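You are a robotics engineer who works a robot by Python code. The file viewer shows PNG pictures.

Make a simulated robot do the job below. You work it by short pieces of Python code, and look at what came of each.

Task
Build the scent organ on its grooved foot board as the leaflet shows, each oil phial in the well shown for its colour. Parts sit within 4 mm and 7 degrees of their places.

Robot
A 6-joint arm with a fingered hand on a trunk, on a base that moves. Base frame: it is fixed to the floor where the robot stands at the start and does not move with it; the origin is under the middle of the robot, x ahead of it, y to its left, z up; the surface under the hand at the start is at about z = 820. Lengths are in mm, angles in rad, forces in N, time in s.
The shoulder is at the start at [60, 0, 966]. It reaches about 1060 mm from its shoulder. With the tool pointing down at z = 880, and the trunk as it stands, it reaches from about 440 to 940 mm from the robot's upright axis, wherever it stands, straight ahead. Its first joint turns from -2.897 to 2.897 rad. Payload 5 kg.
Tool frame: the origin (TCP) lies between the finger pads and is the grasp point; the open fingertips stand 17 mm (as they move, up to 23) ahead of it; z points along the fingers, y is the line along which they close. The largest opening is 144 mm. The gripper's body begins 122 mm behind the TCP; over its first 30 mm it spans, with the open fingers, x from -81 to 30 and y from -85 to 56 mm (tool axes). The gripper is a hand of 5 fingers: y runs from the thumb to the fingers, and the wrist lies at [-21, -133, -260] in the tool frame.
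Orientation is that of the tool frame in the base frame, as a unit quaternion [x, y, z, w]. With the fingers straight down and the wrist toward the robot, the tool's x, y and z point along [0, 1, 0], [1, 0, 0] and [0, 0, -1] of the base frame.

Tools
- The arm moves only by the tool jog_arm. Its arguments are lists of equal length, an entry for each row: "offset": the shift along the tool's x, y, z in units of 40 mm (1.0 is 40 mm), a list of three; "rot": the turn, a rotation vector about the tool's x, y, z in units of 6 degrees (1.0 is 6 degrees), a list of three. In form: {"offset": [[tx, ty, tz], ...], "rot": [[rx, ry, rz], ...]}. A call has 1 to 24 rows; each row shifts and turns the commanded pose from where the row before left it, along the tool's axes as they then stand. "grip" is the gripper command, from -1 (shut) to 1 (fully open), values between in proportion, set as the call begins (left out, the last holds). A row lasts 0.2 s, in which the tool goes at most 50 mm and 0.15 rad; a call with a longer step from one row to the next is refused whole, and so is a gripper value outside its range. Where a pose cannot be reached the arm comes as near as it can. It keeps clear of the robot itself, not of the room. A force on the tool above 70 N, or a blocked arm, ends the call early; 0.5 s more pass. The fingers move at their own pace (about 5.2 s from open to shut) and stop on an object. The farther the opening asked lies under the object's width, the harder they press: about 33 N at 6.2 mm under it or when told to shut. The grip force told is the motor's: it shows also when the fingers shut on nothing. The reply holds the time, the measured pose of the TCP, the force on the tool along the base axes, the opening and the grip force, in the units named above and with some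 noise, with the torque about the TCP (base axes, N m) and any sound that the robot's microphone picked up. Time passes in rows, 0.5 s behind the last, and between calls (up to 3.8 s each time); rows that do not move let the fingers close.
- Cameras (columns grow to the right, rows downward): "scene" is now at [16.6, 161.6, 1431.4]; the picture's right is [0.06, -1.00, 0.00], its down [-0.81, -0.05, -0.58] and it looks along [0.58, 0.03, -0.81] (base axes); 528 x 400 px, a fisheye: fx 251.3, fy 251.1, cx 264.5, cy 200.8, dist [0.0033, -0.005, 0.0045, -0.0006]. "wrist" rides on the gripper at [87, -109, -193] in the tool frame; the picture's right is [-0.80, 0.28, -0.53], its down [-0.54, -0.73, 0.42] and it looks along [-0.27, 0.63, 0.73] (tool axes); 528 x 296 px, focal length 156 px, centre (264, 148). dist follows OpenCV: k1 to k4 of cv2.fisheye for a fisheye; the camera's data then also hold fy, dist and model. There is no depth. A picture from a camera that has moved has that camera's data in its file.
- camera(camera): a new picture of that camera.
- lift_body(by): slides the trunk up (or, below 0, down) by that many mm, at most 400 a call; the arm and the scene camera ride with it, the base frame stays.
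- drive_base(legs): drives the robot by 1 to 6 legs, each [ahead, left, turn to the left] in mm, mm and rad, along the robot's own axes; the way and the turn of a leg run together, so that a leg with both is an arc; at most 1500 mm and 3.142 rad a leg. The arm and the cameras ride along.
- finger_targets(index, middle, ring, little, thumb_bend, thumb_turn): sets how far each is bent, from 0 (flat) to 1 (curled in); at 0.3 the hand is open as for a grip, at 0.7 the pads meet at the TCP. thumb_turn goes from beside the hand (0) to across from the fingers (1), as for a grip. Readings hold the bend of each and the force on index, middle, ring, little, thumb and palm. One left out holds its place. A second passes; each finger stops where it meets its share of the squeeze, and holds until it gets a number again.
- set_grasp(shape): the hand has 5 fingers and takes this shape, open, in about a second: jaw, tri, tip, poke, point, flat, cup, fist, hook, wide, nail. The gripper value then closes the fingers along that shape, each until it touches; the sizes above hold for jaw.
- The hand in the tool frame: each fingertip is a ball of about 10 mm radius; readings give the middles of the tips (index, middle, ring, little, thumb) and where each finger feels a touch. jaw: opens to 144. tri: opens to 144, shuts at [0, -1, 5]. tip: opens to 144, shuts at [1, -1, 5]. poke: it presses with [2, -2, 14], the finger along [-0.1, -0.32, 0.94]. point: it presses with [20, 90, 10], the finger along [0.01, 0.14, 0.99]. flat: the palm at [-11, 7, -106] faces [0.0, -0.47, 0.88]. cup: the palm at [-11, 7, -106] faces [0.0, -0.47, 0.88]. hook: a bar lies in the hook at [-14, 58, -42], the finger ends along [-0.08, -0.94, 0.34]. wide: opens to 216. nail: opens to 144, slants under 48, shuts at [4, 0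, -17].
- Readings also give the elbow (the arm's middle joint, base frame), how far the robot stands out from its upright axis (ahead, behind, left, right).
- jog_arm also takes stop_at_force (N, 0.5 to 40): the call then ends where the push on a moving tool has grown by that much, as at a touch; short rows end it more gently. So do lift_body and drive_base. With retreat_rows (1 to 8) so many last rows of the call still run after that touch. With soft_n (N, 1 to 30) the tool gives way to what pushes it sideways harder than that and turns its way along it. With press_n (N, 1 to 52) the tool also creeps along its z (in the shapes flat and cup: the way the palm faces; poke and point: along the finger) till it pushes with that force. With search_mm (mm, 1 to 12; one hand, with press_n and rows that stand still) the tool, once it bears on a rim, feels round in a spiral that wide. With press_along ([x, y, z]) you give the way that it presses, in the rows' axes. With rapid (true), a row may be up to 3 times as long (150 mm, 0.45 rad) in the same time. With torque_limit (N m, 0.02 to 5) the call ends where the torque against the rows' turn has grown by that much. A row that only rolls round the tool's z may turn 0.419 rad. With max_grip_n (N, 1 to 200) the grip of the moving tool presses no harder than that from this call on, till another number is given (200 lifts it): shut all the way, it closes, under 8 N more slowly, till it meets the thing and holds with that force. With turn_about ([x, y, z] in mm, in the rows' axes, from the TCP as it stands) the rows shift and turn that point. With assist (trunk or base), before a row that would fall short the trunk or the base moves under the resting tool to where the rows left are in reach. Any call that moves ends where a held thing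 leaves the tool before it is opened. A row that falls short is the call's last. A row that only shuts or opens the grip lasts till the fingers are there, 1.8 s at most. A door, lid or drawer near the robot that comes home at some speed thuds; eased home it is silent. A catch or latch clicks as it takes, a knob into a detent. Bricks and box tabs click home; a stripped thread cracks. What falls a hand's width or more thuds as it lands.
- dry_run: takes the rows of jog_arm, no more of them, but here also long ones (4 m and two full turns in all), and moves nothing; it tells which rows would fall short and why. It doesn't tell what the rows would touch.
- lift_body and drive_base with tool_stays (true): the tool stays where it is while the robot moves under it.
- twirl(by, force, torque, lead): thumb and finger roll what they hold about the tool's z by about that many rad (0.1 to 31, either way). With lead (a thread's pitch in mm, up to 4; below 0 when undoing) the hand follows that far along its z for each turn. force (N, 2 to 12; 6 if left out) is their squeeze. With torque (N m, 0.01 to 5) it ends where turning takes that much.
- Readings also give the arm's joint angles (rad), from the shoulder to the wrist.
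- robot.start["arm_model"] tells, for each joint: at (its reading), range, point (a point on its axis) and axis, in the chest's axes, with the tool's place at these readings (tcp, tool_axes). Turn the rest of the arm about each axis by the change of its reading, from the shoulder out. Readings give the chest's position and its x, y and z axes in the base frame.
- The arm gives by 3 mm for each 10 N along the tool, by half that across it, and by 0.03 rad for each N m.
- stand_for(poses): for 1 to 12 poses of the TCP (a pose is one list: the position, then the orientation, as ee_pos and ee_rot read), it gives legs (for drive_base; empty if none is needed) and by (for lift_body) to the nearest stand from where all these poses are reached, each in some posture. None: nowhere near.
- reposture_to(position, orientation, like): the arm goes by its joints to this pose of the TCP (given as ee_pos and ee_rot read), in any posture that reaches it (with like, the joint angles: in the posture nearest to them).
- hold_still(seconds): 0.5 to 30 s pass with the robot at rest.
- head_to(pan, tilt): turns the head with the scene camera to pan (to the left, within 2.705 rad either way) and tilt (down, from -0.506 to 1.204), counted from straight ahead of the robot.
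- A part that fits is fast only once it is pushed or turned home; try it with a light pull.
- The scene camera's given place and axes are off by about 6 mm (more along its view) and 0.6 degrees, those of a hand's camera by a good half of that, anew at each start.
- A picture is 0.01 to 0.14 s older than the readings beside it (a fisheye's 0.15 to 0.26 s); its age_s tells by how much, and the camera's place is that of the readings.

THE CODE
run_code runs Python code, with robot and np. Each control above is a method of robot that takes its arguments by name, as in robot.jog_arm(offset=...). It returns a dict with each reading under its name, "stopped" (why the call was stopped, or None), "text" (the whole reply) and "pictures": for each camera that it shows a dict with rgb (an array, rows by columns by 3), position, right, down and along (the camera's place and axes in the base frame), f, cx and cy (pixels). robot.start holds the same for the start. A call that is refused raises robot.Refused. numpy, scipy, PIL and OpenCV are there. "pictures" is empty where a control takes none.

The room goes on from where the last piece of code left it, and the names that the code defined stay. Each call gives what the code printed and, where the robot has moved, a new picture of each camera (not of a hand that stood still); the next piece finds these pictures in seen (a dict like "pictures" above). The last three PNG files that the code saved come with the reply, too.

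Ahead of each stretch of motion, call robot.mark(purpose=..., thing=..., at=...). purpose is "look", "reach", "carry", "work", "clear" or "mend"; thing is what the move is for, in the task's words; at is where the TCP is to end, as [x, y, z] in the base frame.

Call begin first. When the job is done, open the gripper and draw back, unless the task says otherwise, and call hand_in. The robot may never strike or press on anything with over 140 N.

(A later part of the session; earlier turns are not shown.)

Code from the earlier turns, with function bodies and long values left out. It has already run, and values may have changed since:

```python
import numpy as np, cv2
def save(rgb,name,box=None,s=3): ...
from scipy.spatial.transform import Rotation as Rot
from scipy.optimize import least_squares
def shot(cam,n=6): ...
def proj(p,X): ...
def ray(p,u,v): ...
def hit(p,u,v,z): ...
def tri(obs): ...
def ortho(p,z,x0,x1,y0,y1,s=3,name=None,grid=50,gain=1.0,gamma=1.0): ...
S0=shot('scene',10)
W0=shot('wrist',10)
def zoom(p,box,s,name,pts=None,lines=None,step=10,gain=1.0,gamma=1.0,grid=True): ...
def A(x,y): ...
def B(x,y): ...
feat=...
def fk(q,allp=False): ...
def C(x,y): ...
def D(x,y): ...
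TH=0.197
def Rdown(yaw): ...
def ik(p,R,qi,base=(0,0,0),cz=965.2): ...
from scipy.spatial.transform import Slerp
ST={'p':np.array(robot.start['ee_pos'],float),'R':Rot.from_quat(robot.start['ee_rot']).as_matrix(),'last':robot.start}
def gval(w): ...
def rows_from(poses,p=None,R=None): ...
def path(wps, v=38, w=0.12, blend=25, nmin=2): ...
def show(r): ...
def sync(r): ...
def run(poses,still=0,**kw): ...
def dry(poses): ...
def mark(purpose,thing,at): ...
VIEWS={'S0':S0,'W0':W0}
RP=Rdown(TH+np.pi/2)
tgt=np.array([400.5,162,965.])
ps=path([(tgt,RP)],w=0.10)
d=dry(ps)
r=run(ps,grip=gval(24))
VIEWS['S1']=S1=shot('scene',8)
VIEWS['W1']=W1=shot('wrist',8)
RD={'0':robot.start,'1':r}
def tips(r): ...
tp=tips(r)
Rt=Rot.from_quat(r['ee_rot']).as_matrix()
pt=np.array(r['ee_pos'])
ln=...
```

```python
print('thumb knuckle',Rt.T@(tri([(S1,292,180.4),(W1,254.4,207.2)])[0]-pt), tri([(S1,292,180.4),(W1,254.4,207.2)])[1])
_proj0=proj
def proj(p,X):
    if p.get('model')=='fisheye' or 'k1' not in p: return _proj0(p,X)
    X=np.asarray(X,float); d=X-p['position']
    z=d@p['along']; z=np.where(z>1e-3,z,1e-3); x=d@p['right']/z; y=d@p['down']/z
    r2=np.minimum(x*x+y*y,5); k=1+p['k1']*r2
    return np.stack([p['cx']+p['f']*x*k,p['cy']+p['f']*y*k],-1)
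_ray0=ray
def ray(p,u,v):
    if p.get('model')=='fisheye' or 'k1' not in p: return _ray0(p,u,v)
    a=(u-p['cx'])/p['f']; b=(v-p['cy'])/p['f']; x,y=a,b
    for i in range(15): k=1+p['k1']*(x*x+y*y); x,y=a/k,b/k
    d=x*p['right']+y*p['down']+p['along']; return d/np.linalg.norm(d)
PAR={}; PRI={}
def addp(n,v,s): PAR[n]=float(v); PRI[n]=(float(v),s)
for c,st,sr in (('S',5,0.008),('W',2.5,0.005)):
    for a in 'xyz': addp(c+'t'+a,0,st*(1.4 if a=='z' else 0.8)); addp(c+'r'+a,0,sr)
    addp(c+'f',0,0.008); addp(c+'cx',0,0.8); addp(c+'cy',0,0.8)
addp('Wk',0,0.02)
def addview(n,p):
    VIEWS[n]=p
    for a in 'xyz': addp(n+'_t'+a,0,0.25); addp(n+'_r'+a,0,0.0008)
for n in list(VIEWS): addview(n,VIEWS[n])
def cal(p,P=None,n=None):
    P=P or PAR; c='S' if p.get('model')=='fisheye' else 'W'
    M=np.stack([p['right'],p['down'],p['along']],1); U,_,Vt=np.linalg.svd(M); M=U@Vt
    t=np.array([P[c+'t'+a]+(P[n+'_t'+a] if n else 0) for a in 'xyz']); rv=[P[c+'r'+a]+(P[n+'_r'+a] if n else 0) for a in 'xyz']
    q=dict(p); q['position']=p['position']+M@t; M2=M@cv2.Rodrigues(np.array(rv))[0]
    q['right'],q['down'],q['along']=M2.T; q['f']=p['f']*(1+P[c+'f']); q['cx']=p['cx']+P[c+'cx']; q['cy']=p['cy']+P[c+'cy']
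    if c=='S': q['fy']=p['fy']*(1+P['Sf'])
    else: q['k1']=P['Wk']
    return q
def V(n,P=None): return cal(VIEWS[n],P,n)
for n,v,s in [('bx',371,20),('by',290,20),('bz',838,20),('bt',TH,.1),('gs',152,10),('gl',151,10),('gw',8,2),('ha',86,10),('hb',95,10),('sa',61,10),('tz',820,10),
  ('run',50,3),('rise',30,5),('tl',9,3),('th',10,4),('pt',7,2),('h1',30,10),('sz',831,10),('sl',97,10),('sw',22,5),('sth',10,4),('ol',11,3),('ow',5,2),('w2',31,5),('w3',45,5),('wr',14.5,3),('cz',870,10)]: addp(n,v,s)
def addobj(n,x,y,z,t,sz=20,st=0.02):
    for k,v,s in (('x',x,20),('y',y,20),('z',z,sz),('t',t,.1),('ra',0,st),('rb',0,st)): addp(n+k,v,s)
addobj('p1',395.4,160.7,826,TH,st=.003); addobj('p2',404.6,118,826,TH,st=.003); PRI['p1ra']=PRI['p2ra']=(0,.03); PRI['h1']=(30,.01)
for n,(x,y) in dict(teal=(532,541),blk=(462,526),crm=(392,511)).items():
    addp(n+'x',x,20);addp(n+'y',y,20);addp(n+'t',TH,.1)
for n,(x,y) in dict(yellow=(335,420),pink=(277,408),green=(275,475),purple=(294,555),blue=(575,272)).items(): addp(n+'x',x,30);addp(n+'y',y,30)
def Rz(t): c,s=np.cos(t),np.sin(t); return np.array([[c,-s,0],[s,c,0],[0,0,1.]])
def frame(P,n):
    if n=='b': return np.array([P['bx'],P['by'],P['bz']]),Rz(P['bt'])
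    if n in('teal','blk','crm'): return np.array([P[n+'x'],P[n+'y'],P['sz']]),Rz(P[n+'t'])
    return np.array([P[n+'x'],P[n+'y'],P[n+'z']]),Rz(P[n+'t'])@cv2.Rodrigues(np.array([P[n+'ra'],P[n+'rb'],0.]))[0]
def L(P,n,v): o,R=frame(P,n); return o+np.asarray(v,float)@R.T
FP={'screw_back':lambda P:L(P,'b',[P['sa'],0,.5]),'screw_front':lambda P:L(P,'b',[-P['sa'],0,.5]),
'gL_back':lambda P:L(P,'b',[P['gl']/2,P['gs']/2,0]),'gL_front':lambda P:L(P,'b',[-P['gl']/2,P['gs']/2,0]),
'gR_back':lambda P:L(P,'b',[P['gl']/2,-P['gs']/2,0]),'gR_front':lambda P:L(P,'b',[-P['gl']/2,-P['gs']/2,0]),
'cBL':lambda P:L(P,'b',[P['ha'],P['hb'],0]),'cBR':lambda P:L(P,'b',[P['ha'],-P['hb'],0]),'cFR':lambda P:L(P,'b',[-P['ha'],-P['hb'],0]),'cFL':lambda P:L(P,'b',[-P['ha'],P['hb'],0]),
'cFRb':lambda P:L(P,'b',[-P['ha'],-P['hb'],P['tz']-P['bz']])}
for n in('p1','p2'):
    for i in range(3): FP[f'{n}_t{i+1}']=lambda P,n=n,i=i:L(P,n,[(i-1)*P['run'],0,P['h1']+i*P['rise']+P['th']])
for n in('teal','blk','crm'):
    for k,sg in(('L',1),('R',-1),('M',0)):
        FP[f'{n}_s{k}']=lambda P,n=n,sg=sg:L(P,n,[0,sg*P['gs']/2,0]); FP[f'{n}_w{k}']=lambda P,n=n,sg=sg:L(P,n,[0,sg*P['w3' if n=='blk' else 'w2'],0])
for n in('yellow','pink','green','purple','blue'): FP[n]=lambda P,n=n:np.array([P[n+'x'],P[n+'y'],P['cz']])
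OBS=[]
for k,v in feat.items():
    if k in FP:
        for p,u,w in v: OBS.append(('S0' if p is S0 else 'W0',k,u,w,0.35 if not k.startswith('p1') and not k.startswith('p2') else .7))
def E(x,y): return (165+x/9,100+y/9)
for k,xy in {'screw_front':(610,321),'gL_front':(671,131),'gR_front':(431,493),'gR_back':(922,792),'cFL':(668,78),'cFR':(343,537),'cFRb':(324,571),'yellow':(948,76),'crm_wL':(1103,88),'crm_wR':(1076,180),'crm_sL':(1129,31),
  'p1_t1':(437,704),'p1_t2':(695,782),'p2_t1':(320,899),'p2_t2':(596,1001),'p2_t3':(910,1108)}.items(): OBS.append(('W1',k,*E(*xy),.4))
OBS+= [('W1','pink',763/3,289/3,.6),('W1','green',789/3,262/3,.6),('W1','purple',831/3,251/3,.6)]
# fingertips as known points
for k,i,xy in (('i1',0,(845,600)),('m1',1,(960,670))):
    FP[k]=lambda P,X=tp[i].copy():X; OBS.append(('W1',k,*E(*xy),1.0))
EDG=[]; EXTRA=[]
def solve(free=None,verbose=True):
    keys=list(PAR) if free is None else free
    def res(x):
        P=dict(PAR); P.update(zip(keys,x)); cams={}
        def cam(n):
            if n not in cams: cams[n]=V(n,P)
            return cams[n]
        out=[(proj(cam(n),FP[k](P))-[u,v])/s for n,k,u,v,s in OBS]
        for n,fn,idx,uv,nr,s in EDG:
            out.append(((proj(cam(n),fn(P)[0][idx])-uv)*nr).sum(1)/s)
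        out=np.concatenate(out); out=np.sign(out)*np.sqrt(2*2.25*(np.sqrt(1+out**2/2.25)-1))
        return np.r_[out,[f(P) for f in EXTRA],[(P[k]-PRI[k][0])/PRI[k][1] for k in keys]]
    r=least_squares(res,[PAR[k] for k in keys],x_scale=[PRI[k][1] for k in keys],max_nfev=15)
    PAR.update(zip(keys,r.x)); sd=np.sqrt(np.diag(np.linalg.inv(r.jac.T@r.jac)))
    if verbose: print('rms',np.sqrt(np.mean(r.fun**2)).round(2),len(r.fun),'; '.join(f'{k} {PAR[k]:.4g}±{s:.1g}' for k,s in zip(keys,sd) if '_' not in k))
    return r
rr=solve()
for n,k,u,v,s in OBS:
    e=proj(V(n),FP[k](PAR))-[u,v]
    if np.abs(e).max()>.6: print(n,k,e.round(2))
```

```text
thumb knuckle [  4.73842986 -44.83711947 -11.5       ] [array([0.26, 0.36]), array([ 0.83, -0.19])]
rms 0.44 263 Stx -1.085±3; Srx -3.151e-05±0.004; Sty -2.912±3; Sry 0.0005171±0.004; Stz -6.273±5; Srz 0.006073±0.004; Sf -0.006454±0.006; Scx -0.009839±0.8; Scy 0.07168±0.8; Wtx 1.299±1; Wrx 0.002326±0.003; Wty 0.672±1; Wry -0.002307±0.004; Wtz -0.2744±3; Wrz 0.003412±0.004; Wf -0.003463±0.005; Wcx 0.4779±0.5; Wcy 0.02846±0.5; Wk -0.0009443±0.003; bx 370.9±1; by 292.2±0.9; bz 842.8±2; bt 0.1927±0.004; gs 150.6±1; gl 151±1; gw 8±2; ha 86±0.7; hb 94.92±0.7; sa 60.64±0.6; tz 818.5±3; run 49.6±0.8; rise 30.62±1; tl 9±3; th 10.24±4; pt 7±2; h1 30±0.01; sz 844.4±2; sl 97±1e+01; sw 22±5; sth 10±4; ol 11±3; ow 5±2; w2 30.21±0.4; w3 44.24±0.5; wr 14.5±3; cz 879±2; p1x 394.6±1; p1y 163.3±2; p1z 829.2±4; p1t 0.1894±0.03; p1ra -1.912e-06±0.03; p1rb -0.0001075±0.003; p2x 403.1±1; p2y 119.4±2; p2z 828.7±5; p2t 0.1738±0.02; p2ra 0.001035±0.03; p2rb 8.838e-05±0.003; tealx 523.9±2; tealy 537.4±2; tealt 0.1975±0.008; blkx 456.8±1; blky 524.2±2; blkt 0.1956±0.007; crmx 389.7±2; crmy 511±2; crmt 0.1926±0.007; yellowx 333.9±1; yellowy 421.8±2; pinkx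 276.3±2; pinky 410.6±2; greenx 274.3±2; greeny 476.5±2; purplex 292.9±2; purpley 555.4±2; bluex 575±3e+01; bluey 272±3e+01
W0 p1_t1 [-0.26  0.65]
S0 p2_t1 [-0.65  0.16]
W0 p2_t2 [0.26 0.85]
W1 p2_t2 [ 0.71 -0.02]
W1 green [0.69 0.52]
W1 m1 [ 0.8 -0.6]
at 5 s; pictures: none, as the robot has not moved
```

```python
from scipy.ndimage import map_coordinates
def rect(a0,a1,b0,b1,z): 
    c=[[a0,b0,z],[a1,b0,z],[a1,b1,z],[a0,b1,z]]; return [(c[i],c[(i+1)%4]) for i in range(4)]
def circ(a,b,r,z,n=16):
    t=np.linspace(0,2*np.pi,n+1); r=r/np.cos(np.pi/n); c=np.stack([a+r*np.cos(t),b+r*np.sin(t),z+0*t],1); return [(c[i],c[i+1]) for i in range(n)]
PH=['yellow','pink','green','purple','blue']
addp('cr',11,2); addp('br',13,2); addp('pl',74.5,2); addp('to',0,1)
def profile(P):
    r=P['run']; pr=[(-P['pl'],0)]
    for i in range(3):
        h=P['h1']+i*P['rise']; c=(i-1)*r; a0=-P['pl'] if i==0 else c-r/2; a1=P['pl'] if i==2 else c+r/2; c+=P['to']
        pr+=[(a0,h),(c-P['tl'],h),(c-P['tl'],h+P['th']),(c+P['tl'],h+P['th']),(c+P['tl'],h),(a1,h)]
    return pr+[(P['pl'],0)]
KIND={'b':'board','p1':'panel','p2':'panel','teal':'shelf2','crm':'shelf2','blk':'shelf3',**{n:'phial' for n in PH}}
LOW={'p1':12,'p2':12}
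def segs(P,n):
    k=KIND[n]
    if k=='board':
        s=rect(-P['ha'],P['ha'],-P['hb'],P['hb'],0)
        for g in(1,-1): s+=rect(-P['gl']/2,P['gl']/2,g*P['gs']/2-P['gw']/2,g*P['gs']/2+P['gw']/2,0)
    elif k=='panel':
        pr=profile(P); lo=LOW.get(n,0); pr[0]=(pr[0][0],lo); pr[-1]=(pr[-1][0],lo); t=P['pt']/2; s=[]
        for i in range(len(pr)-1):
            for y in(t,-t): s.append(([pr[i][0],y,pr[i][1]],[pr[i+1][0],y,pr[i+1][1]]))
            if i>0: s.append(([pr[i][0],-t,pr[i][1]],[pr[i][0],t,pr[i][1]]))
        if lo==0: s+=rect(-P['pl'],P['pl'],-t,t,0)
    elif k.startswith('shelf'):
        s=rect(-P['sw'],P['sw'],-P['sl'],P['sl'],0)+rect(-P['sw'],P['sw'],-P['sl'],P['sl'],-P['sth'])
        for g in(1,-1): s+=rect(-P['ol'],P['ol'],g*P['gs']/2-P['ow'],g*P['gs']/2+P['ow'],0)
        for b in ([P['w2'],-P['w2']] if k=='shelf2' else [P['w3'],0,-P['w3']]): s+=circ(0,b,P['wr'],0)
    elif k=='phial': s=circ(0,0,P['cr'],0)
    return np.array(s,float)
def boxes(P,n):
    k=KIND[n]
    if k=='board': return [([-P['ha'],-P['hb'],-23],[P['ha'],P['hb'],0])]
    if k=='panel':
        o=[];t=P['pt']/2
        for i in range(3):
            h=P['h1']+i*P['rise']; c=(i-1)*P['run']; o+=[([max(c-P['run']/2,-P['pl']),-t,0],[P['pl'],t,h]),([c+P['to']-P['tl'],-t,0],[c+P['to']+P['tl'],t,h+P['th']])]
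        return o
    if k=='phial': return [([-9,-9,-58],[9,9,-1])]
    return [([-P['sw'],-P['sl'],-P['sth']],[P['sw'],P['sl'],0])]
_frame0=frame
def frame(P,n):
    if n in PH: return np.array([P[n+'x'],P[n+'y'],P['cz']]),np.eye(3)
    return _frame0(P,n)
def wire(n,P=None): P=P or PAR; return list(L(P,n,segs(P,n)))
def visible(c,X,objs):
    vis=np.ones(len(X),bool)
    for n in objs:
        o,R=frame(PAR,n); a=(X-o)@R; d=(c-X)@R; d=np.where(np.abs(d)<1e-9,1e-9,d)
        for lo,hi in boxes(PAR,n):
            t1=(np.array(lo)+.15-a)/d; t2=(np.array(hi)-.15-a)/d
            tn=np.minimum(t1,t2).max(1); tf=np.maximum(t1,t2).min(1); vis&=~((tn<tf)&(tf>0)&(tn<1))
    return vis
def handmask(p,r):
    m=np.zeros(p['rgb'].shape[:2],np.uint8); R=Rot.from_quat(r['ee_rot']).as_matrix(); o=np.array(r['ee_pos']); T=np.array(r['fingertips'])
    caps=[]
    for i in range(4):
        kn=np.array([[12,35,-95],[-10,37,-95],[-32,35,-95],[-54,30,-98]][i])
        mid=(T[i]+kn)/2+[0,12,8] if T[i][2]>-50 else np.array([T[i][0],3,-45])
        caps+=[(T[i],mid,11.5),(mid,kn,13)]
    kn=T[4]+[4,-20 if abs(T[4][1])<60 else -5,-16]; caps+=[(T[4],kn,11.5),(kn,[0,-58,-60],14),([0,-58,-65],[0,-55,-110],21)]
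    if p.get('model')=='fisheye':
        for x in (10,-20,-55): caps.append(([x,25,-108],[x*.6-8,-60,-175],26))
        caps+=[([-21,-60,-170],[-21,-133,-260],42),([-21,-60,-190],[87,-109,-193],22)]
    caps=[(o+R@np.array(a,float),o+R@np.array(b,float),q) for a,b,q in caps]
    if p.get('model')=='fisheye': caps.append((o+R@[-21,-133,-260],np.array(r['elbow']),62))
    else: cv2.fillPoly(m,[np.array([[302,112],[312,102],[335,102],[450,150],[528,168],[528,296],[440,296],[385,262],[345,205],[305,218],[288,226],[270,215],[270,180],[302,145]])],1)
    for a,b,q in caps:
        for X in np.linspace(a,b,12):
            dd=np.linalg.norm(X-p['position']) if p.get('model')=='fisheye' else (X-p['position'])@p['along']
            u,v=proj(p,X); cv2.circle(m,(int(u),int(v)),int(q*p['f']/dd+1.5),1,-1)
    return m
def sampler(n,sp=4):
    S=segs(PAR,n); ii=[];tt=[]
    for i,(a,b) in enumerate(S):
        l=np.linalg.norm(b-a); k=int(max(1,min(24,(l-3)//sp))); t=(np.arange(k)+.5)/k; t=(1.5+t*(l-3))/l if l>3 else t
        ii+=[i]*k; tt+=list(t)
    ii=np.array(ii); tt=np.array(tt)[:,None]
    def fn(P):
        S=L(P,n,segs(P,n)); return S[ii,0]*(1-tt)+S[ii,1]*tt,S[ii,1]-S[ii,0]
    return fn,ii
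def find_edges(vn,n,objs,r,rng=1.6,thr=7,sig=0.5,sep=2.2):
    p=V(vn); fn,ii=sampler(n); X,D=fn(PAR); D=D/np.linalg.norm(D,axis=1)[:,None]
    uv=proj(p,X); t=proj(p,X+D*.5)-uv; t/=np.linalg.norm(t,axis=1)[:,None]+1e-9; nr=np.stack([-t[:,1],t[:,0]],1)
    H,W=p['rgb'].shape[:2]; ok=(uv[:,0]>3)&(uv[:,0]<W-3)&(uv[:,1]>3)&(uv[:,1]<H-3)&((X-p['position'])@p['along']>10)&visible(p['position'],X,objs)
    # drop samples with another visible, near-parallel edge close by
    f2,i2=sampler(n,1.5); X2,D2=f2(PAR); v2=visible(p['position'],X2,objs); u2=proj(p,X2[v2]); t2=proj(p,X2[v2]+D2[v2]*.01)-u2; t2/=np.linalg.norm(t2,axis=1)[:,None]+1e-12; i2=i2[v2]
    dv=u2[None]-uv[:,None]; dn=np.abs((dv*nr[:,None]).sum(2)); dt=np.abs((dv*t[:,None]).sum(2)); par=np.abs(t@t2.T)>.95
    near=((dn<sep)&(dt<2.5)&par&(np.linalg.norm(X2[v2][None]-X[:,None],axis=2)>5.5)&(i2[None]!=ii[:,None])).any(1); ok&=~near
    m=handmask(p,r); ui=np.clip(uv.astype(int),0,[W-1,H-1]); ok&=m[ui[:,1],ui[:,0]]==0
    idx=np.where(ok)[0]
    if len(idx)==0: return None
    ss=np.arange(-rng-.5,rng+.51,.1); Q=uv[idx,None]+ss[None,:,None]*nr[idx,None]
    pr=0
    for o in(-.6,0,.6):
        Qo=Q+o*t[idx,None]; pr=pr+np.stack([map_coordinates(np.asarray(p['rgb'],float)[...,c],[Qo[...,1]-.5,Qo[...,0]-.5],order=3,mode='nearest') for c in range(3)],-1)/3
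    g=np.linalg.norm(pr[:,10:]-pr[:,:-10],axis=2); sc=ss[5:-5]; j=g.argmax(1); gm=g.max(1); good=(j>0)&(j<len(sc)-1)&(gm>thr)
    idx=idx[good]
    if len(idx)==0: return None
    return (vn,fn,idx,uv[idx]+sc[j[good]][:,None]*nr[idx],nr[idx],sig*np.sqrt(1+(20/gm[good])**2))
ALL=['b','p1','p2','teal','blk','crm']+PH
SCN={'W0':(ALL,RD['0']),'S0':(ALL,RD['0']),'W1':(ALL,RD['1']),'S1':(ALL,RD['1'])}
def edges_all(vns=None,only=None,**kw):
    out=[]
    for vn in (vns or SCN):
        objs,r=SCN[vn]
        for n in objs:
            if only and n not in only: continue
            e=find_edges(vn,n,objs,r,**kw)
            if e: out.append(e)
    return out
PAR['bluex'],PAR['bluey']=hit(V('S1'),237.9,159.5,PAR['cz'])[:2]
import time; t0=time.time()
for it in range(3):
    EDG[:]=edges_all(); rr=solve(verbose=it==2)
print(time.time()-t0)
def ov(vn,box,s,name,objs=None,**kw): zoom(V(vn),box,s,name,lines=sum([wire(n) for n in (objs or SCN[vn][0])],[]),grid=False,gamma=.8,**kw)
ov('W1',(165,75,300,245),8,'a.png'); ov('W0',(0,95,310,296),5,'b.png'); ov('S0',(120,150,310,260),8,'c.png')
```

```text
rms 0.56 2458 Stx 1.184±2; Srx -0.005813±0.003; Sty -8.289±2; Sry -0.001858±0.004; Stz -6.848±4; Srz 0.007892±0.003; Sf -0.006046±0.005; Scx 0.2777±0.7; Scy -0.4112±0.7; Wtx 0.3816±1; Wrx 0.002711±0.003; Wty 0.3302±1; Wry -0.002029±0.003; Wtz 0.02364±2; Wrz 0.004343±0.003; Wf -0.007033±0.004; Wcx 0.2828±0.4; Wcy -0.02676±0.4; Wk -0.001562±0.002; bx 370.8±0.9; by 292.8±0.7; bz 841.8±2; bt 0.1915±0.004; gs 151±0.9; gl 151.4±1; gw 9.045±0.2; ha 86.82±0.5; hb 95.9±0.6; sa 60.87±0.5; tz 818.8±3; run 49.99±0.4; rise 29.93±0.4; tl 9.567±0.2; th 13.57±0.4; pt 8.495±0.2; h1 30±0.01; sz 844.9±2; sl 94.4±0.6; sw 22.69±0.2; sth 11.59±0.5; ol 10.45±0.3; ow 4.701±0.1; w2 30.22±0.2; w3 44.12±0.3; wr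 13.93±0.1; cz 880.1±2; p1x 395.2±0.7; p1y 162.7±1; p1z 824.9±2; p1t 0.1861±0.009; p1ra -0.003449±0.01; p1rb -0.0007471±0.003; p2x 403.6±0.7; p2y 119.3±0.9; p2z 824.7±2; p2t 0.1878±0.005; p2ra -0.003468±0.007; p2rb -0.0002572±0.003; tealx 523.9±1; tealy 538.3±2; tealt 0.1942±0.005; blkx 456.4±1; blky 524.9±2; blkt 0.1938±0.005; crmx 389.4±1; crmy 511.9±2; crmt 0.1929±0.004; yellowx 334.1±1; yellowy 422.9±1; pinkx 276.7±2; pinky 411.7±1; greenx 275.1±2; greeny 477.2±2; purplex 293.2±2; purpley 556.7±2; bluex 573.5±0.9; bluey 278±0.9; cr 10.65±0.1; br 13±2; pl 74.94±0.6; to -0.1915±0.3
38.12945890426636
at 5 s; pictures: a.png, b.png, c.png
```

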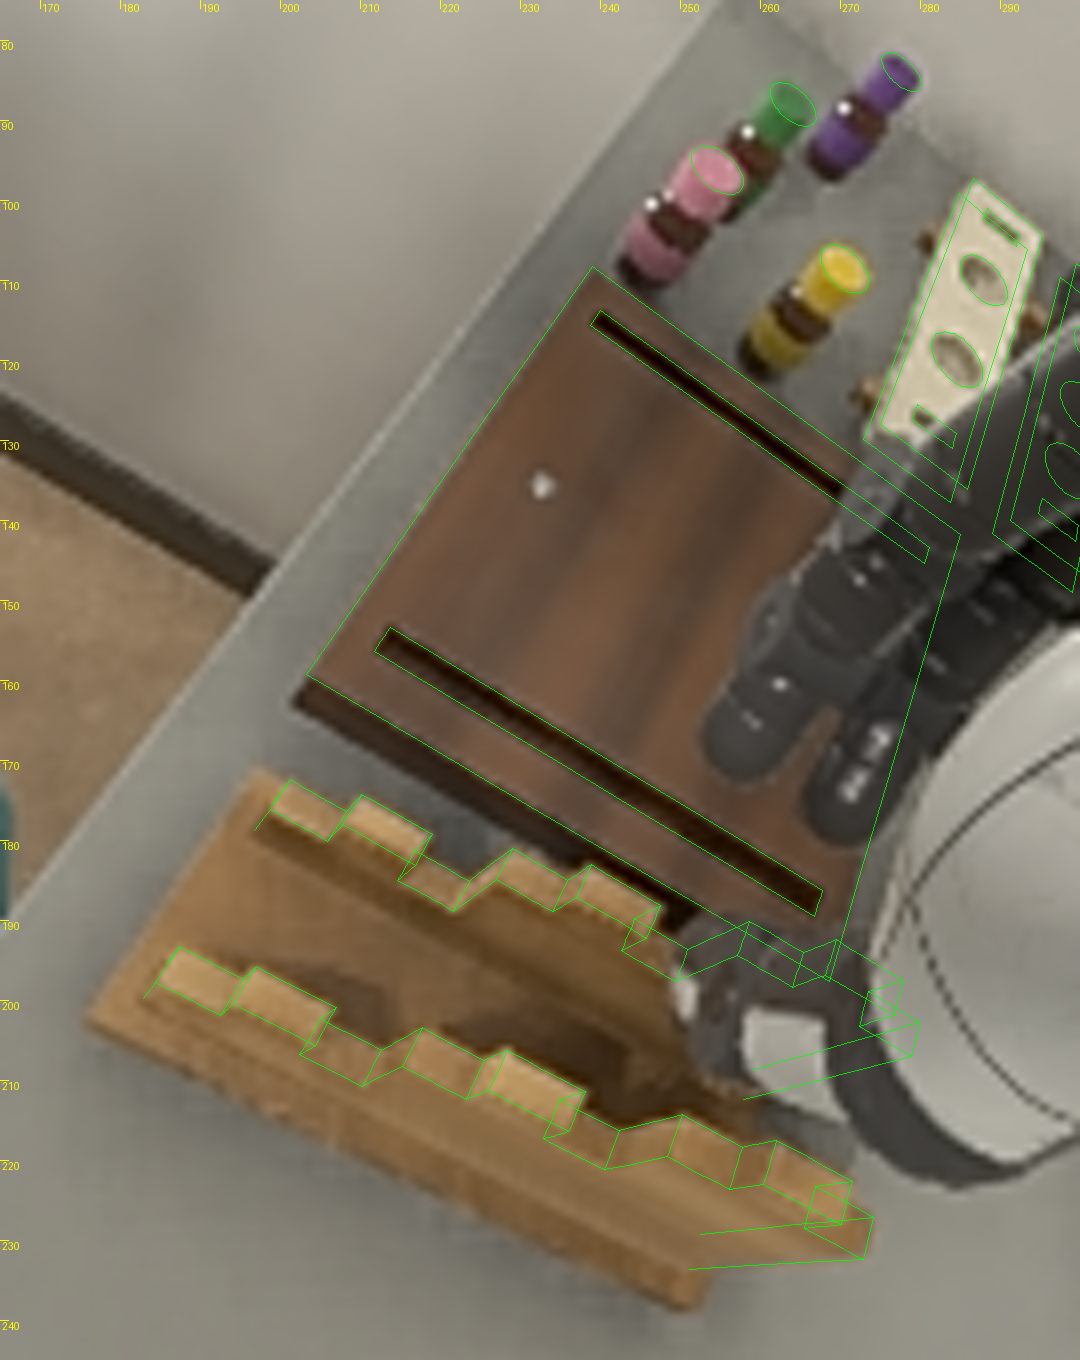

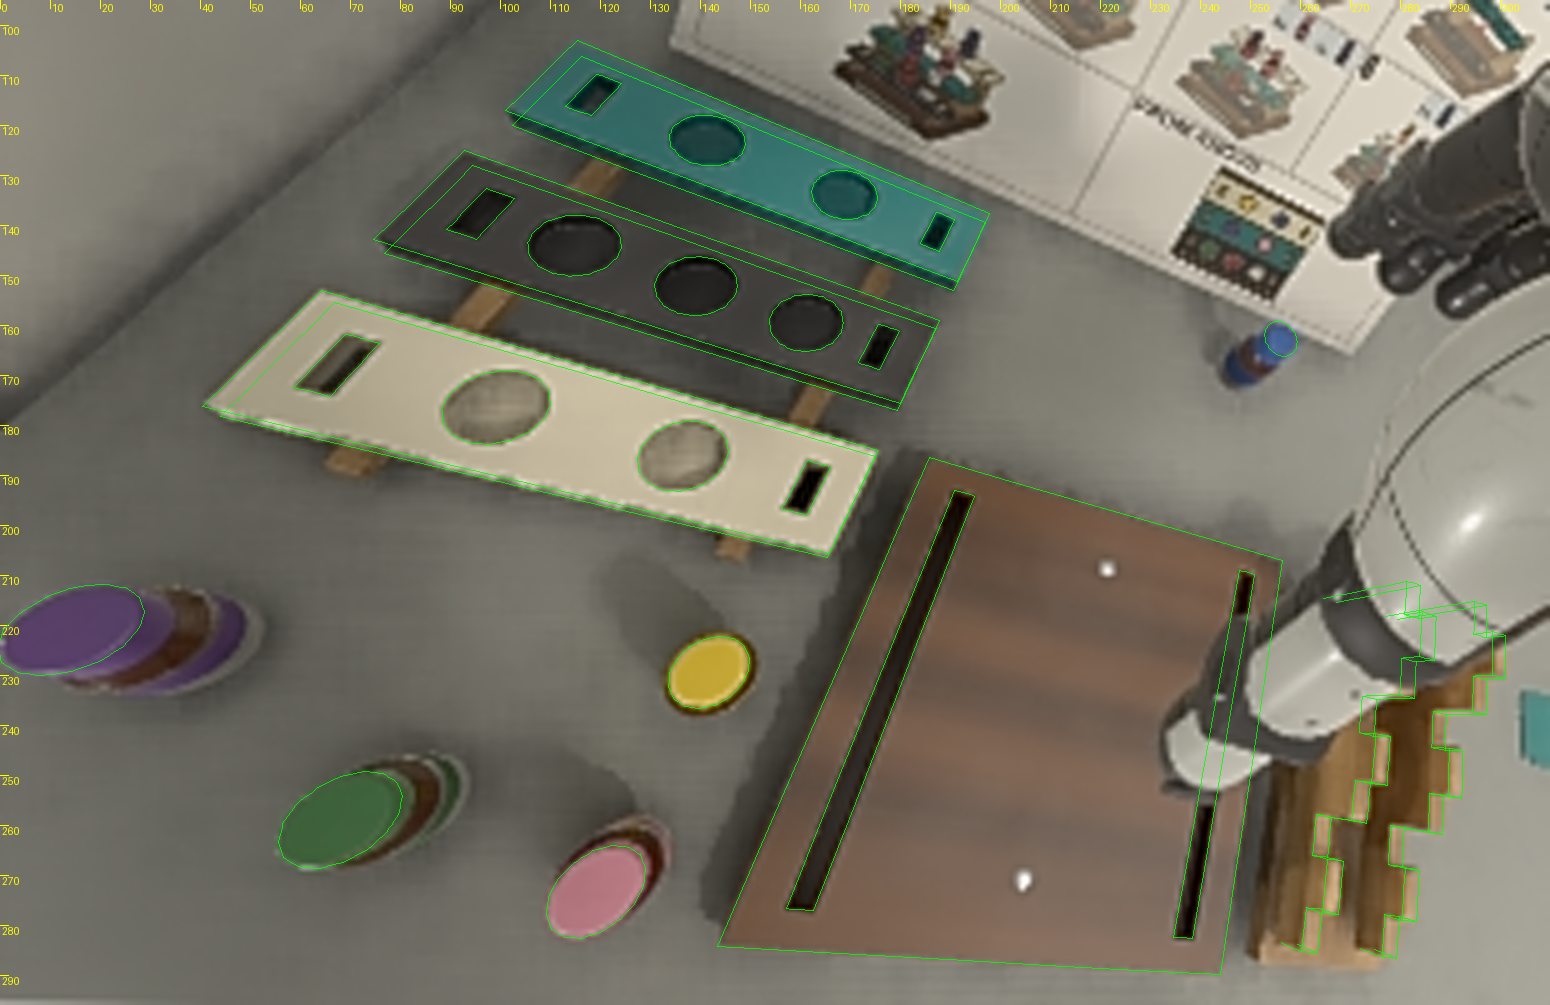

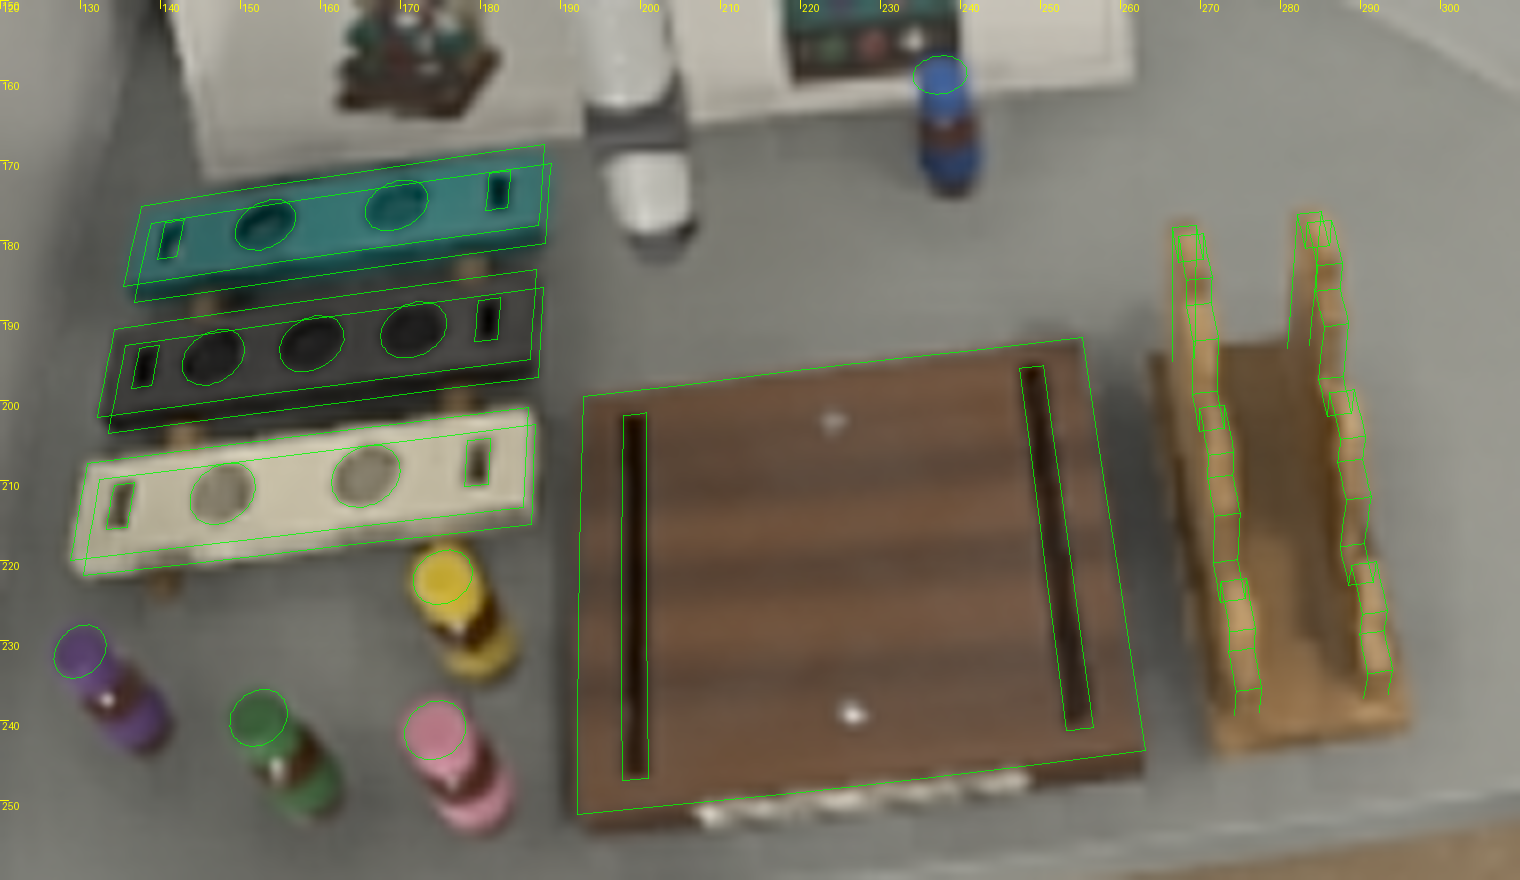

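```python
TH=PAR['bt']; ea=Rz(TH)[:,0]; eb=Rz(TH)[:,1]; RP=Rdown(TH+np.pi/2)
g2=L(PAR,'p2',[50,-1,87.5]); print(g2)
mark('reach','first side panel',g2)
err=np.array(r['ee_pos'])-ST['p']
r=run(path([(g2+[0,0,38]-err,RP)],v=25),grip=gval(16),still=1)
print(r['fingertips'])
def look(k,objs,n=6,scene=True):
    RD[k]=ST['last']
    addview('W'+k,shot('wrist',n)); SCN['W'+k]=(list(objs),RD[k])
    if scene: addview('S'+k,shot('scene',n)); SCN['S'+k]=(list(objs),RD[k])
look('2',ALL)
ov('W2',(150,110,300,260),8,'a.png',pts=tips(r)[[0,1,4]]); ov('S2',(240,140,330,250),11,'b.png',pts=tips(r)[[0,1,4]])
o,R=frame(PAR,'p2'); print((tips(r)-o)@R)
```

```text
[452.86373002 127.9644696  912.18271722]
t 7.4 stop None pos [451.8, 129.2, 949.5] yaw 1.7671 z [-0.0018 -0.0022 -1.    ] F [0.2, -0.1, 0.0] T [0.0, 0.01, -0.02] w 16.5 gf 0.0 ff [0.0, 0.0, 0.1, 0.0, 0.0, 0.0]
    {"joints allow a turn about the tool's z of": [1.222, -0.524]}
[[11.6, 17.7, 5.2], [-12.8, 17.3, 6.1], [-35.1, -9.7, -77.8], [-50.1, -11.7, -88.1], [0.2, -18.4, 3.9]]
[[ 37.43234842  17.89208421 119.67985162]
 [ 61.83261266  17.70153082 118.72027152]
 [ 84.56549583  -9.24624768 202.52082795]
 [ 99.60695924 -11.1353839  212.78121501]
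 [ 49.14256508 -18.11155338 120.89183596]]
at 7 s; pictures: scene, wrist, a.png, b.png
```

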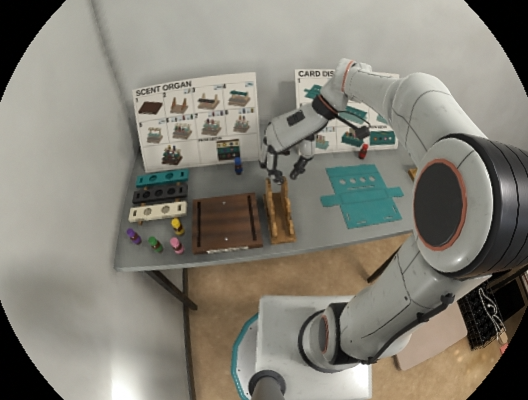

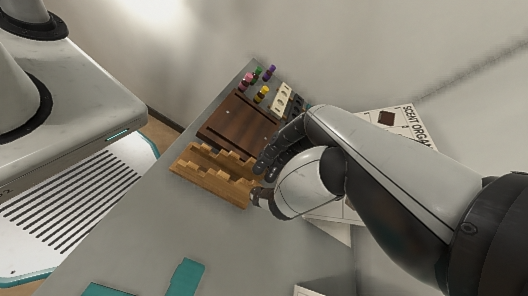

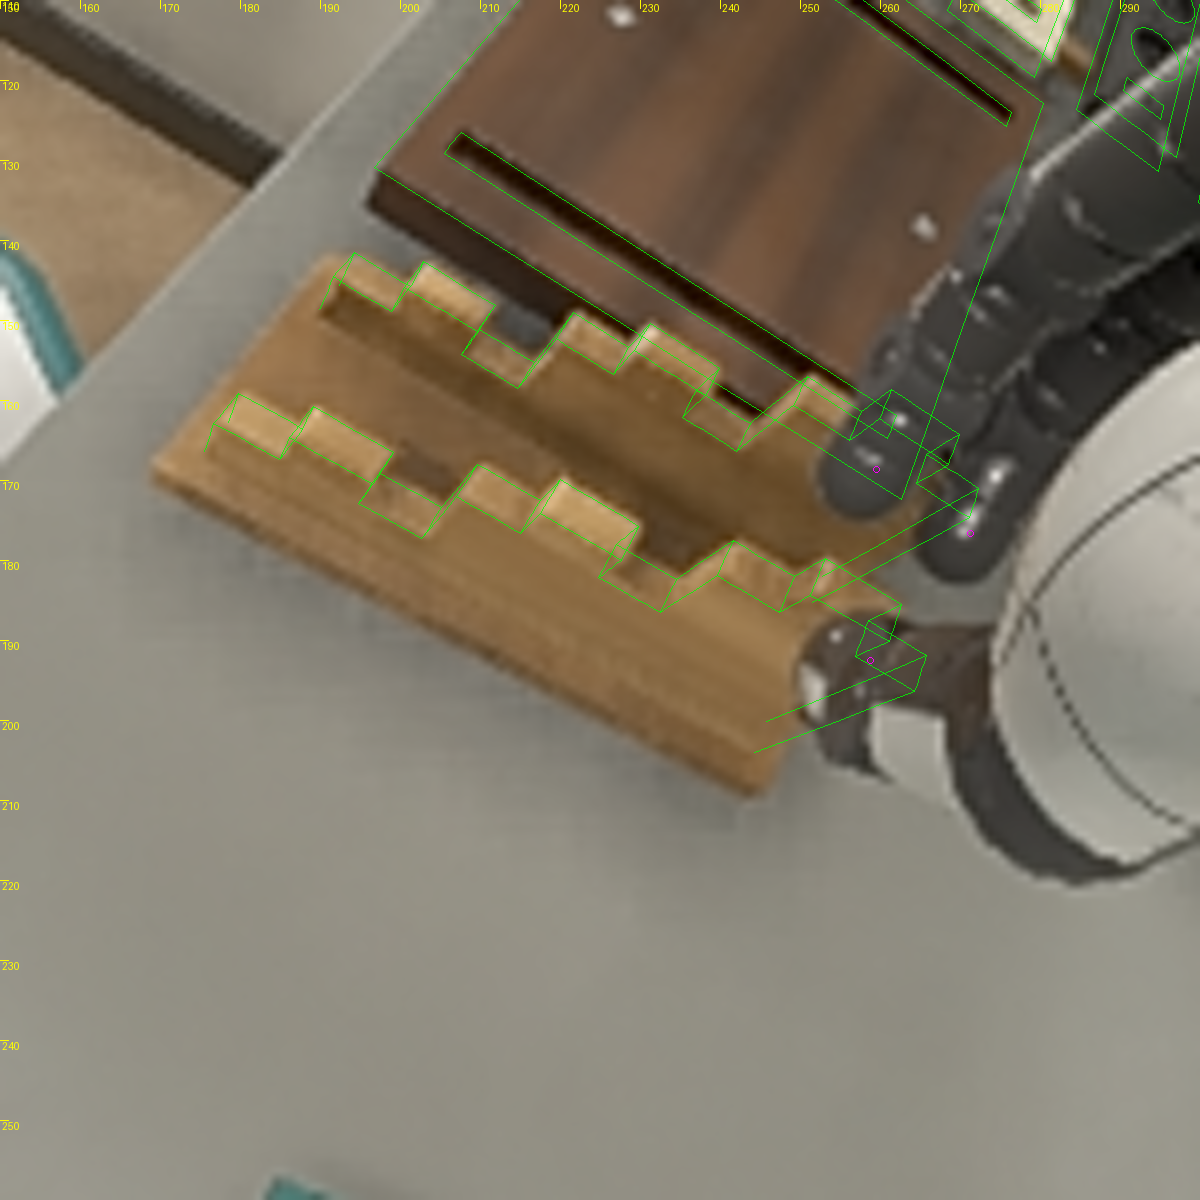

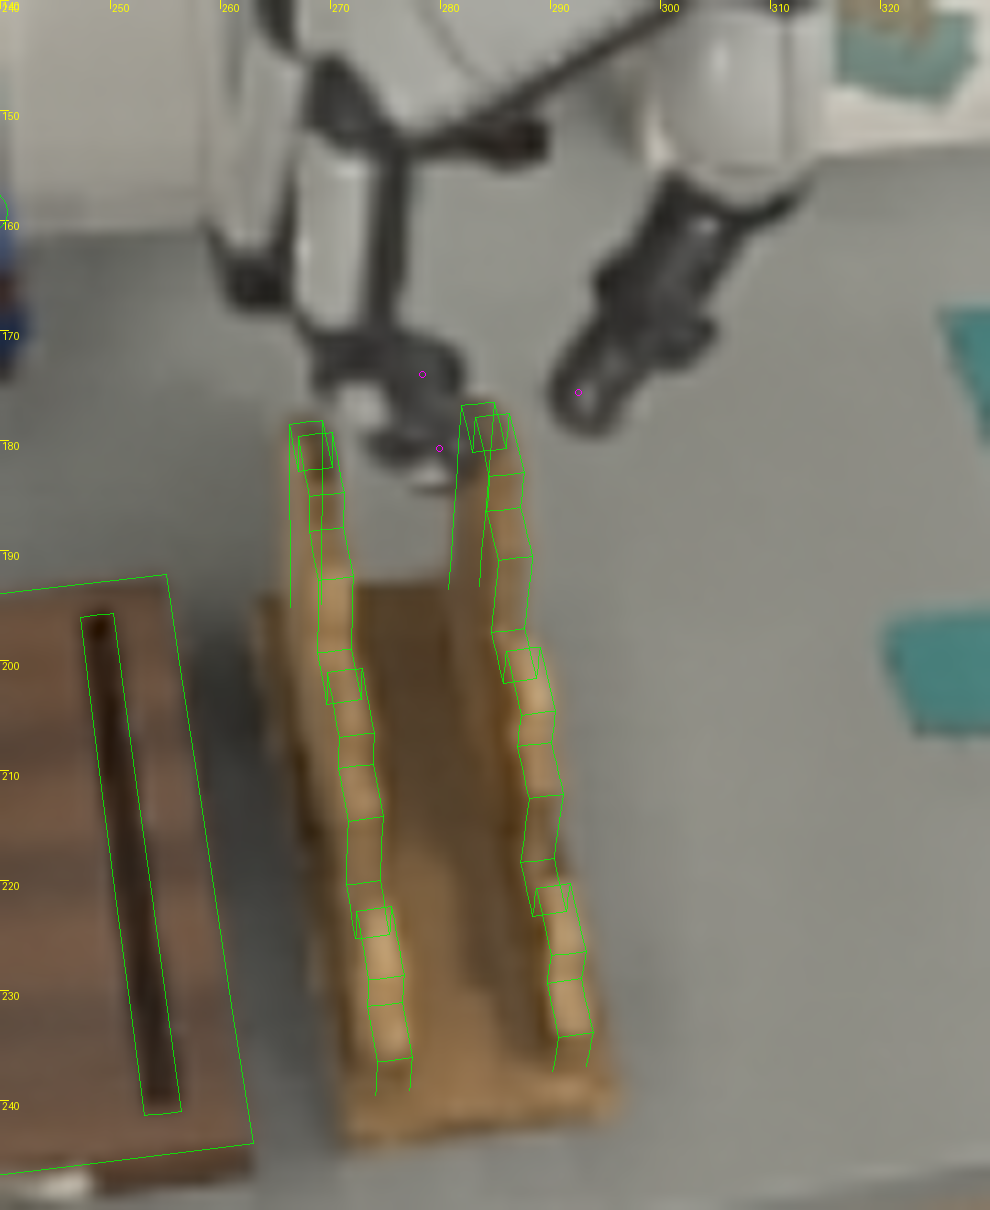

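```python
r=run(path([(g2,RP)],v=8),stop_at_force=5)
if not r['stopped']:
    r=run([],still=3,grip=-1,max_grip_n=20)
print(r['text'])
look('3',ALL)
ov('W3',(130,110,300,260),7,'a.png',pts=tips(r)[[0,1,4]]); ov('S3',(240,140,330,250),11,'b.png',pts=tips(r)[[0,1,4]])
o,R=frame(PAR,'p2'); print((tips(r)-o)@R)
```

```text
t 9.4 stop None pos [454.5, 128.4, 912.5] yaw 1.7671 z [-2.e-03 -2.e-04 -1.e+00] F [-0.7, -0.7, 1.4] T [0.04, 0.01, -0.01] w 16.5 gf 0.0 ff [0.0, 0.9, 0.0, 0.0, 0.0, 0.0]
    {'touch': [None, [-10.8, 55.3, -14.7], None, None, None], "joints allow a turn about the tool's z of": [1.222, -0.524]}
t 11.3 stop None pos [454.5, 128.7, 912.5] yaw 1.7691 z [ 2.e-03  2.e-04 -1.e+00] F [0.0, -0.4, 0.3] T [0.08, -0.04, 0.01] w 3.8 gf 19.8 ff [7.7, 11.4, 0.0, 0.0, 18.5, 0.0]
    {'mean force': [0.07, 0.29, 0.35], 'touch': [[12.7, 3.3, 5.5], [-12.0, 4.0, 5.6], None, None, [-0.8, -4.8, 4.4]], "joints allow a turn about the tool's z of": [1.222, -0.524]}
clock: 11.3
ee_pos: [454.5, 128.7, 912.5]
ee_rot: [-0.099, 0.995, 0.0, 0.001]
force: [0.0, -0.4, 0.3]
mean force: [0.07, 0.29, 0.35]
wrist_torque: [0.08, -0.04, 0.01]
width: 3.8
grip_force: 19.8
shape: tri
bend: [0.69, 0.7, 1.0, 1.0, 0.69, 1.0]
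finger forces: [7.7, 11.4, 0.0, 0.0, 18.5, 0.0]
fingertips: [[12.6, 11.1, 4.8], [-11.9, 10.7, 4.9], [-35.0, -8.9, -90.2], [-52.5, -8.9, -97.4], [0.5, -13.9, 3.5]]
touch: [[12.7, 3.3, 5.5], [-12.0, 4.0, 5.6], -, -, [-0.8, -4.8, 4.4]]
joint angles: [-0.002, 0.042, 0.0, 1.979, 0.187, 1.581, -2.468]
elbow: [111.3, -3.2, 1317.2]
joints allow a turn about the tool's z of: [1.222, -0.524]
trunk travel left (down, up): [-375.0, 215.0]
robot x, y, heading: [1.2, 3.6, 0.0]
stands out: [569.0, 319.0, 319.0, 319.0]
chest position: [1.5, -0.3, 965.2]
chest axes: [[1.0, 0.0, -0.0007], [0.0, 1.0, -0.0006], [0.0007, 0.0006, 1.0]]
head pan, tilt: [0.056, 0.946]
[[ 39.03734374  10.39876607  83.03234064]
 [ 63.54033064  10.25637754  82.97438607]
 [ 86.67993493  -9.41284769 178.05046241]
 [104.16645024  -9.25278672 185.28137955]
 [ 51.39705423 -14.4769445   84.2719294 ]]
at 11 s; pictures: scene, wrist, a.png, b.png
```

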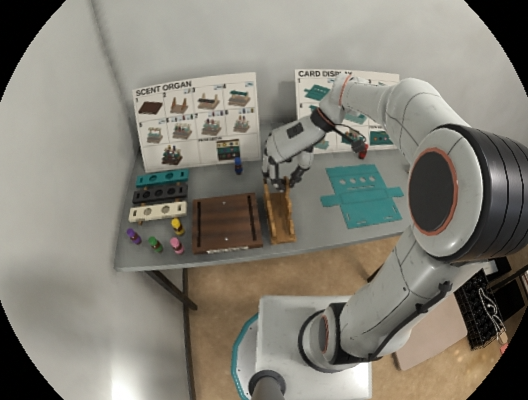

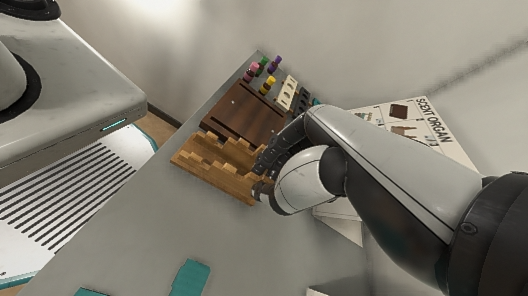

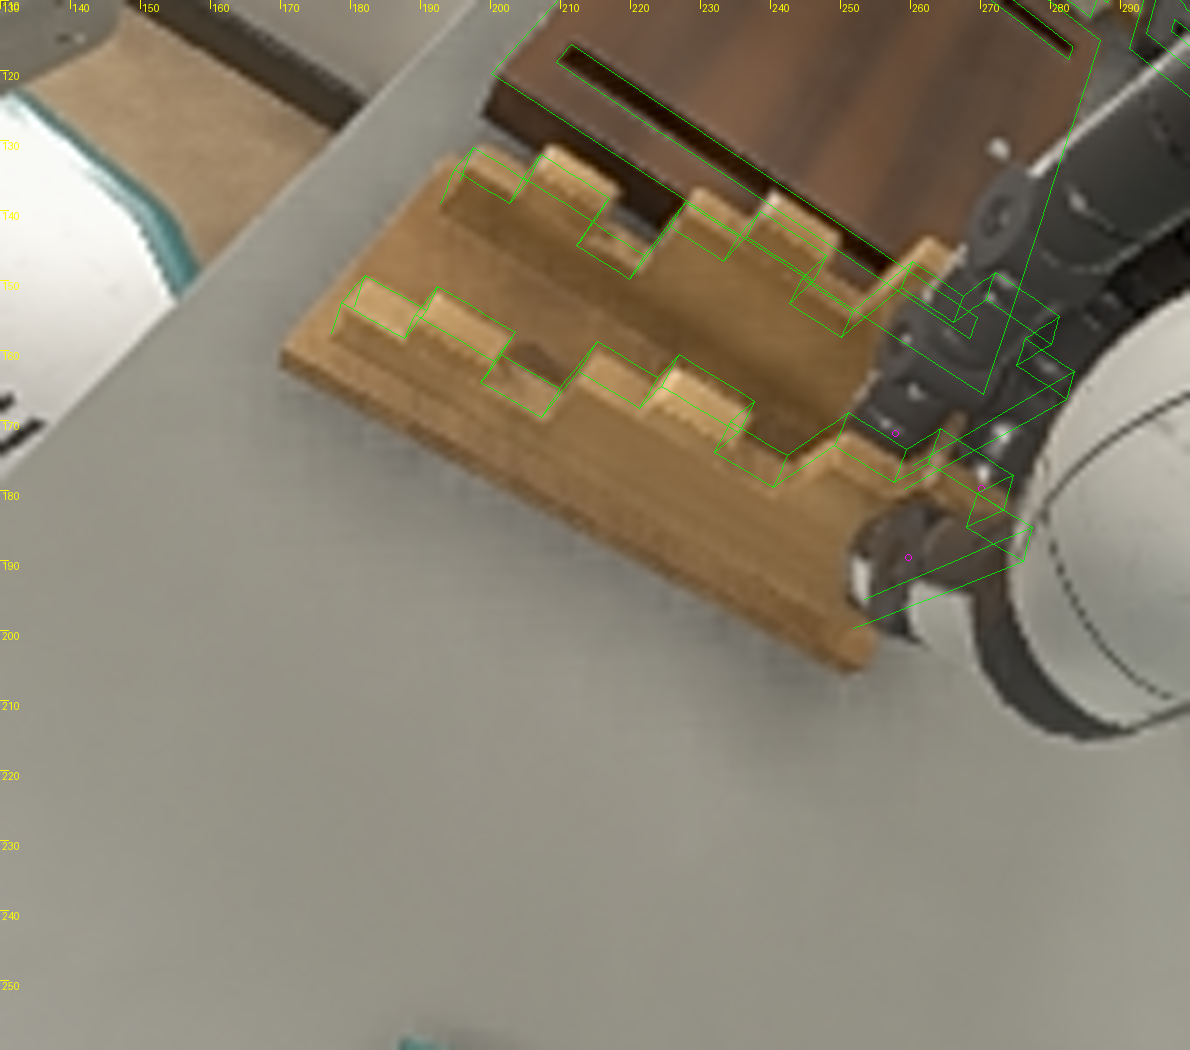

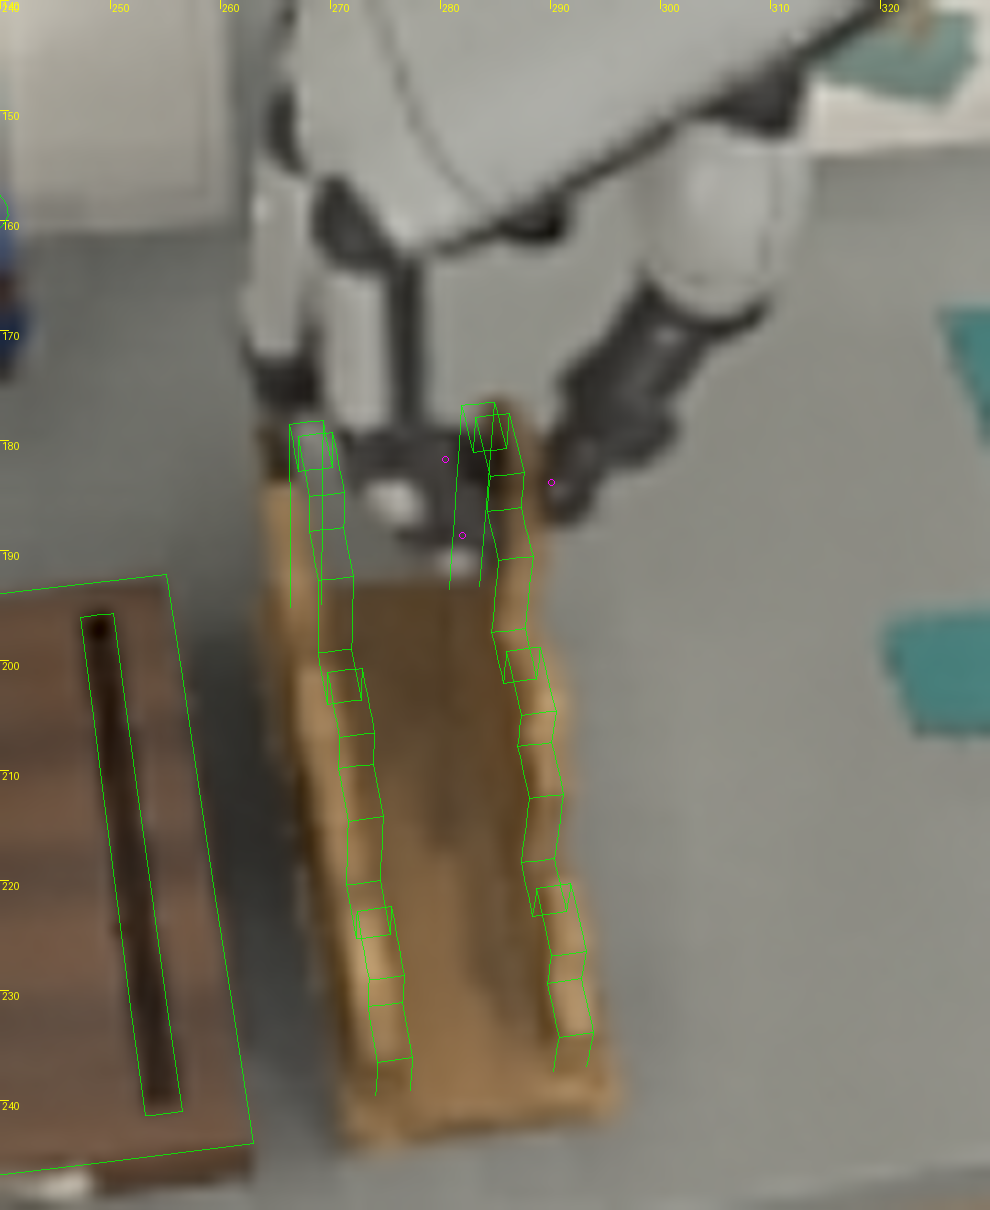

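```python
def chain(first,wps,**kw):
    s=dict(ST); ST['p'],ST['R']=first[-1]; o=path(wps,**kw); ST.update(s); return list(first)+o
hL=L(PAR,'b',[51.5,PAR['gs']/2+.7,104]); print(hL)
mark('carry','first side panel',hL-[0,0,28])
p0=ST['p'].copy()
first=[(p0+[0,0,h],RP) for h in (4,11,21)]
ps=chain(first,[(p0+[0,0,135],RP),(np.r_[hL[:2],p0[2]+135],RP),(hL,RP)],v=36,blend=40)
print(len(ps),[tuple(np.round([(p-p0)@eb,p[2]-p0[2]])) for p,_ in ps])
r=run(ps)
print(r['fingertips'])
look('4',ALL)
save(VIEWS['W4']['rgb'],'a.png',(130,60,330,260),6); save(VIEWS['S4']['rgb'],'b.png',(160,120,320,260),8)
```

```text
[406.82798605 377.42571033 945.84032402]
18 [(np.float64(0.0), np.float64(4.0)), (np.float64(0.0), np.float64(11.0)), (np.float64(0.0), np.float64(21.0)), (np.float64(0.0), np.float64(35.0)), (np.float64(0.0), np.float64(64.0)), (np.float64(0.0), np.float64(99.0)), (np.float64(10.0), np.float64(125.0)), (np.float64(35.0), np.float64(135.0)), (np.float64(71.0), np.float64(135.0)), (np.float64(106.0), np.float64(135.0)), (np.float64(142.0), np.float64(135.0)), (np.float64(177.0), np.float64(135.0)), (np.float64(213.0), np.float64(135.0)), (np.float64(241.0), np.float64(127.0)), (np.float64(253.0), np.float64(104.0)), (np.float64(254.0), np.float64(69.0)), (np.float64(254.0), np.float64(46.0)), (np.float64(254.0), np.float64(34.0))]
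t 15.6 stop None pos [406.9, 375.9, 947.9] yaw 1.7590 z [-2.e-03 -2.e-04 -1.e+00] F [-0.6, 0.6, -0.9] T [-0.02, 0.04, -0.02] w 3.2 gf 20.4 ff [8.0, 10.9, 0.0, 0.1, 18.7, 0.0]
    {'touch': [[13.0, 5.0, 5.8], [-11.5, 2.9, 4.9], None, None, [0.5, -5.9, 4.6]], "joints allow a turn about the tool's z of": [0.873, -1.047]}
[[11.5, 12.6, 5.5], [-12.5, 10.1, 4.2], [-36.8, -6.5, -92.9], [-52.2, -8.7, -101.0], [1.3, -13.0, 4.0]]
at 16 s; pictures: scene, wrist, a.png, b.png
```

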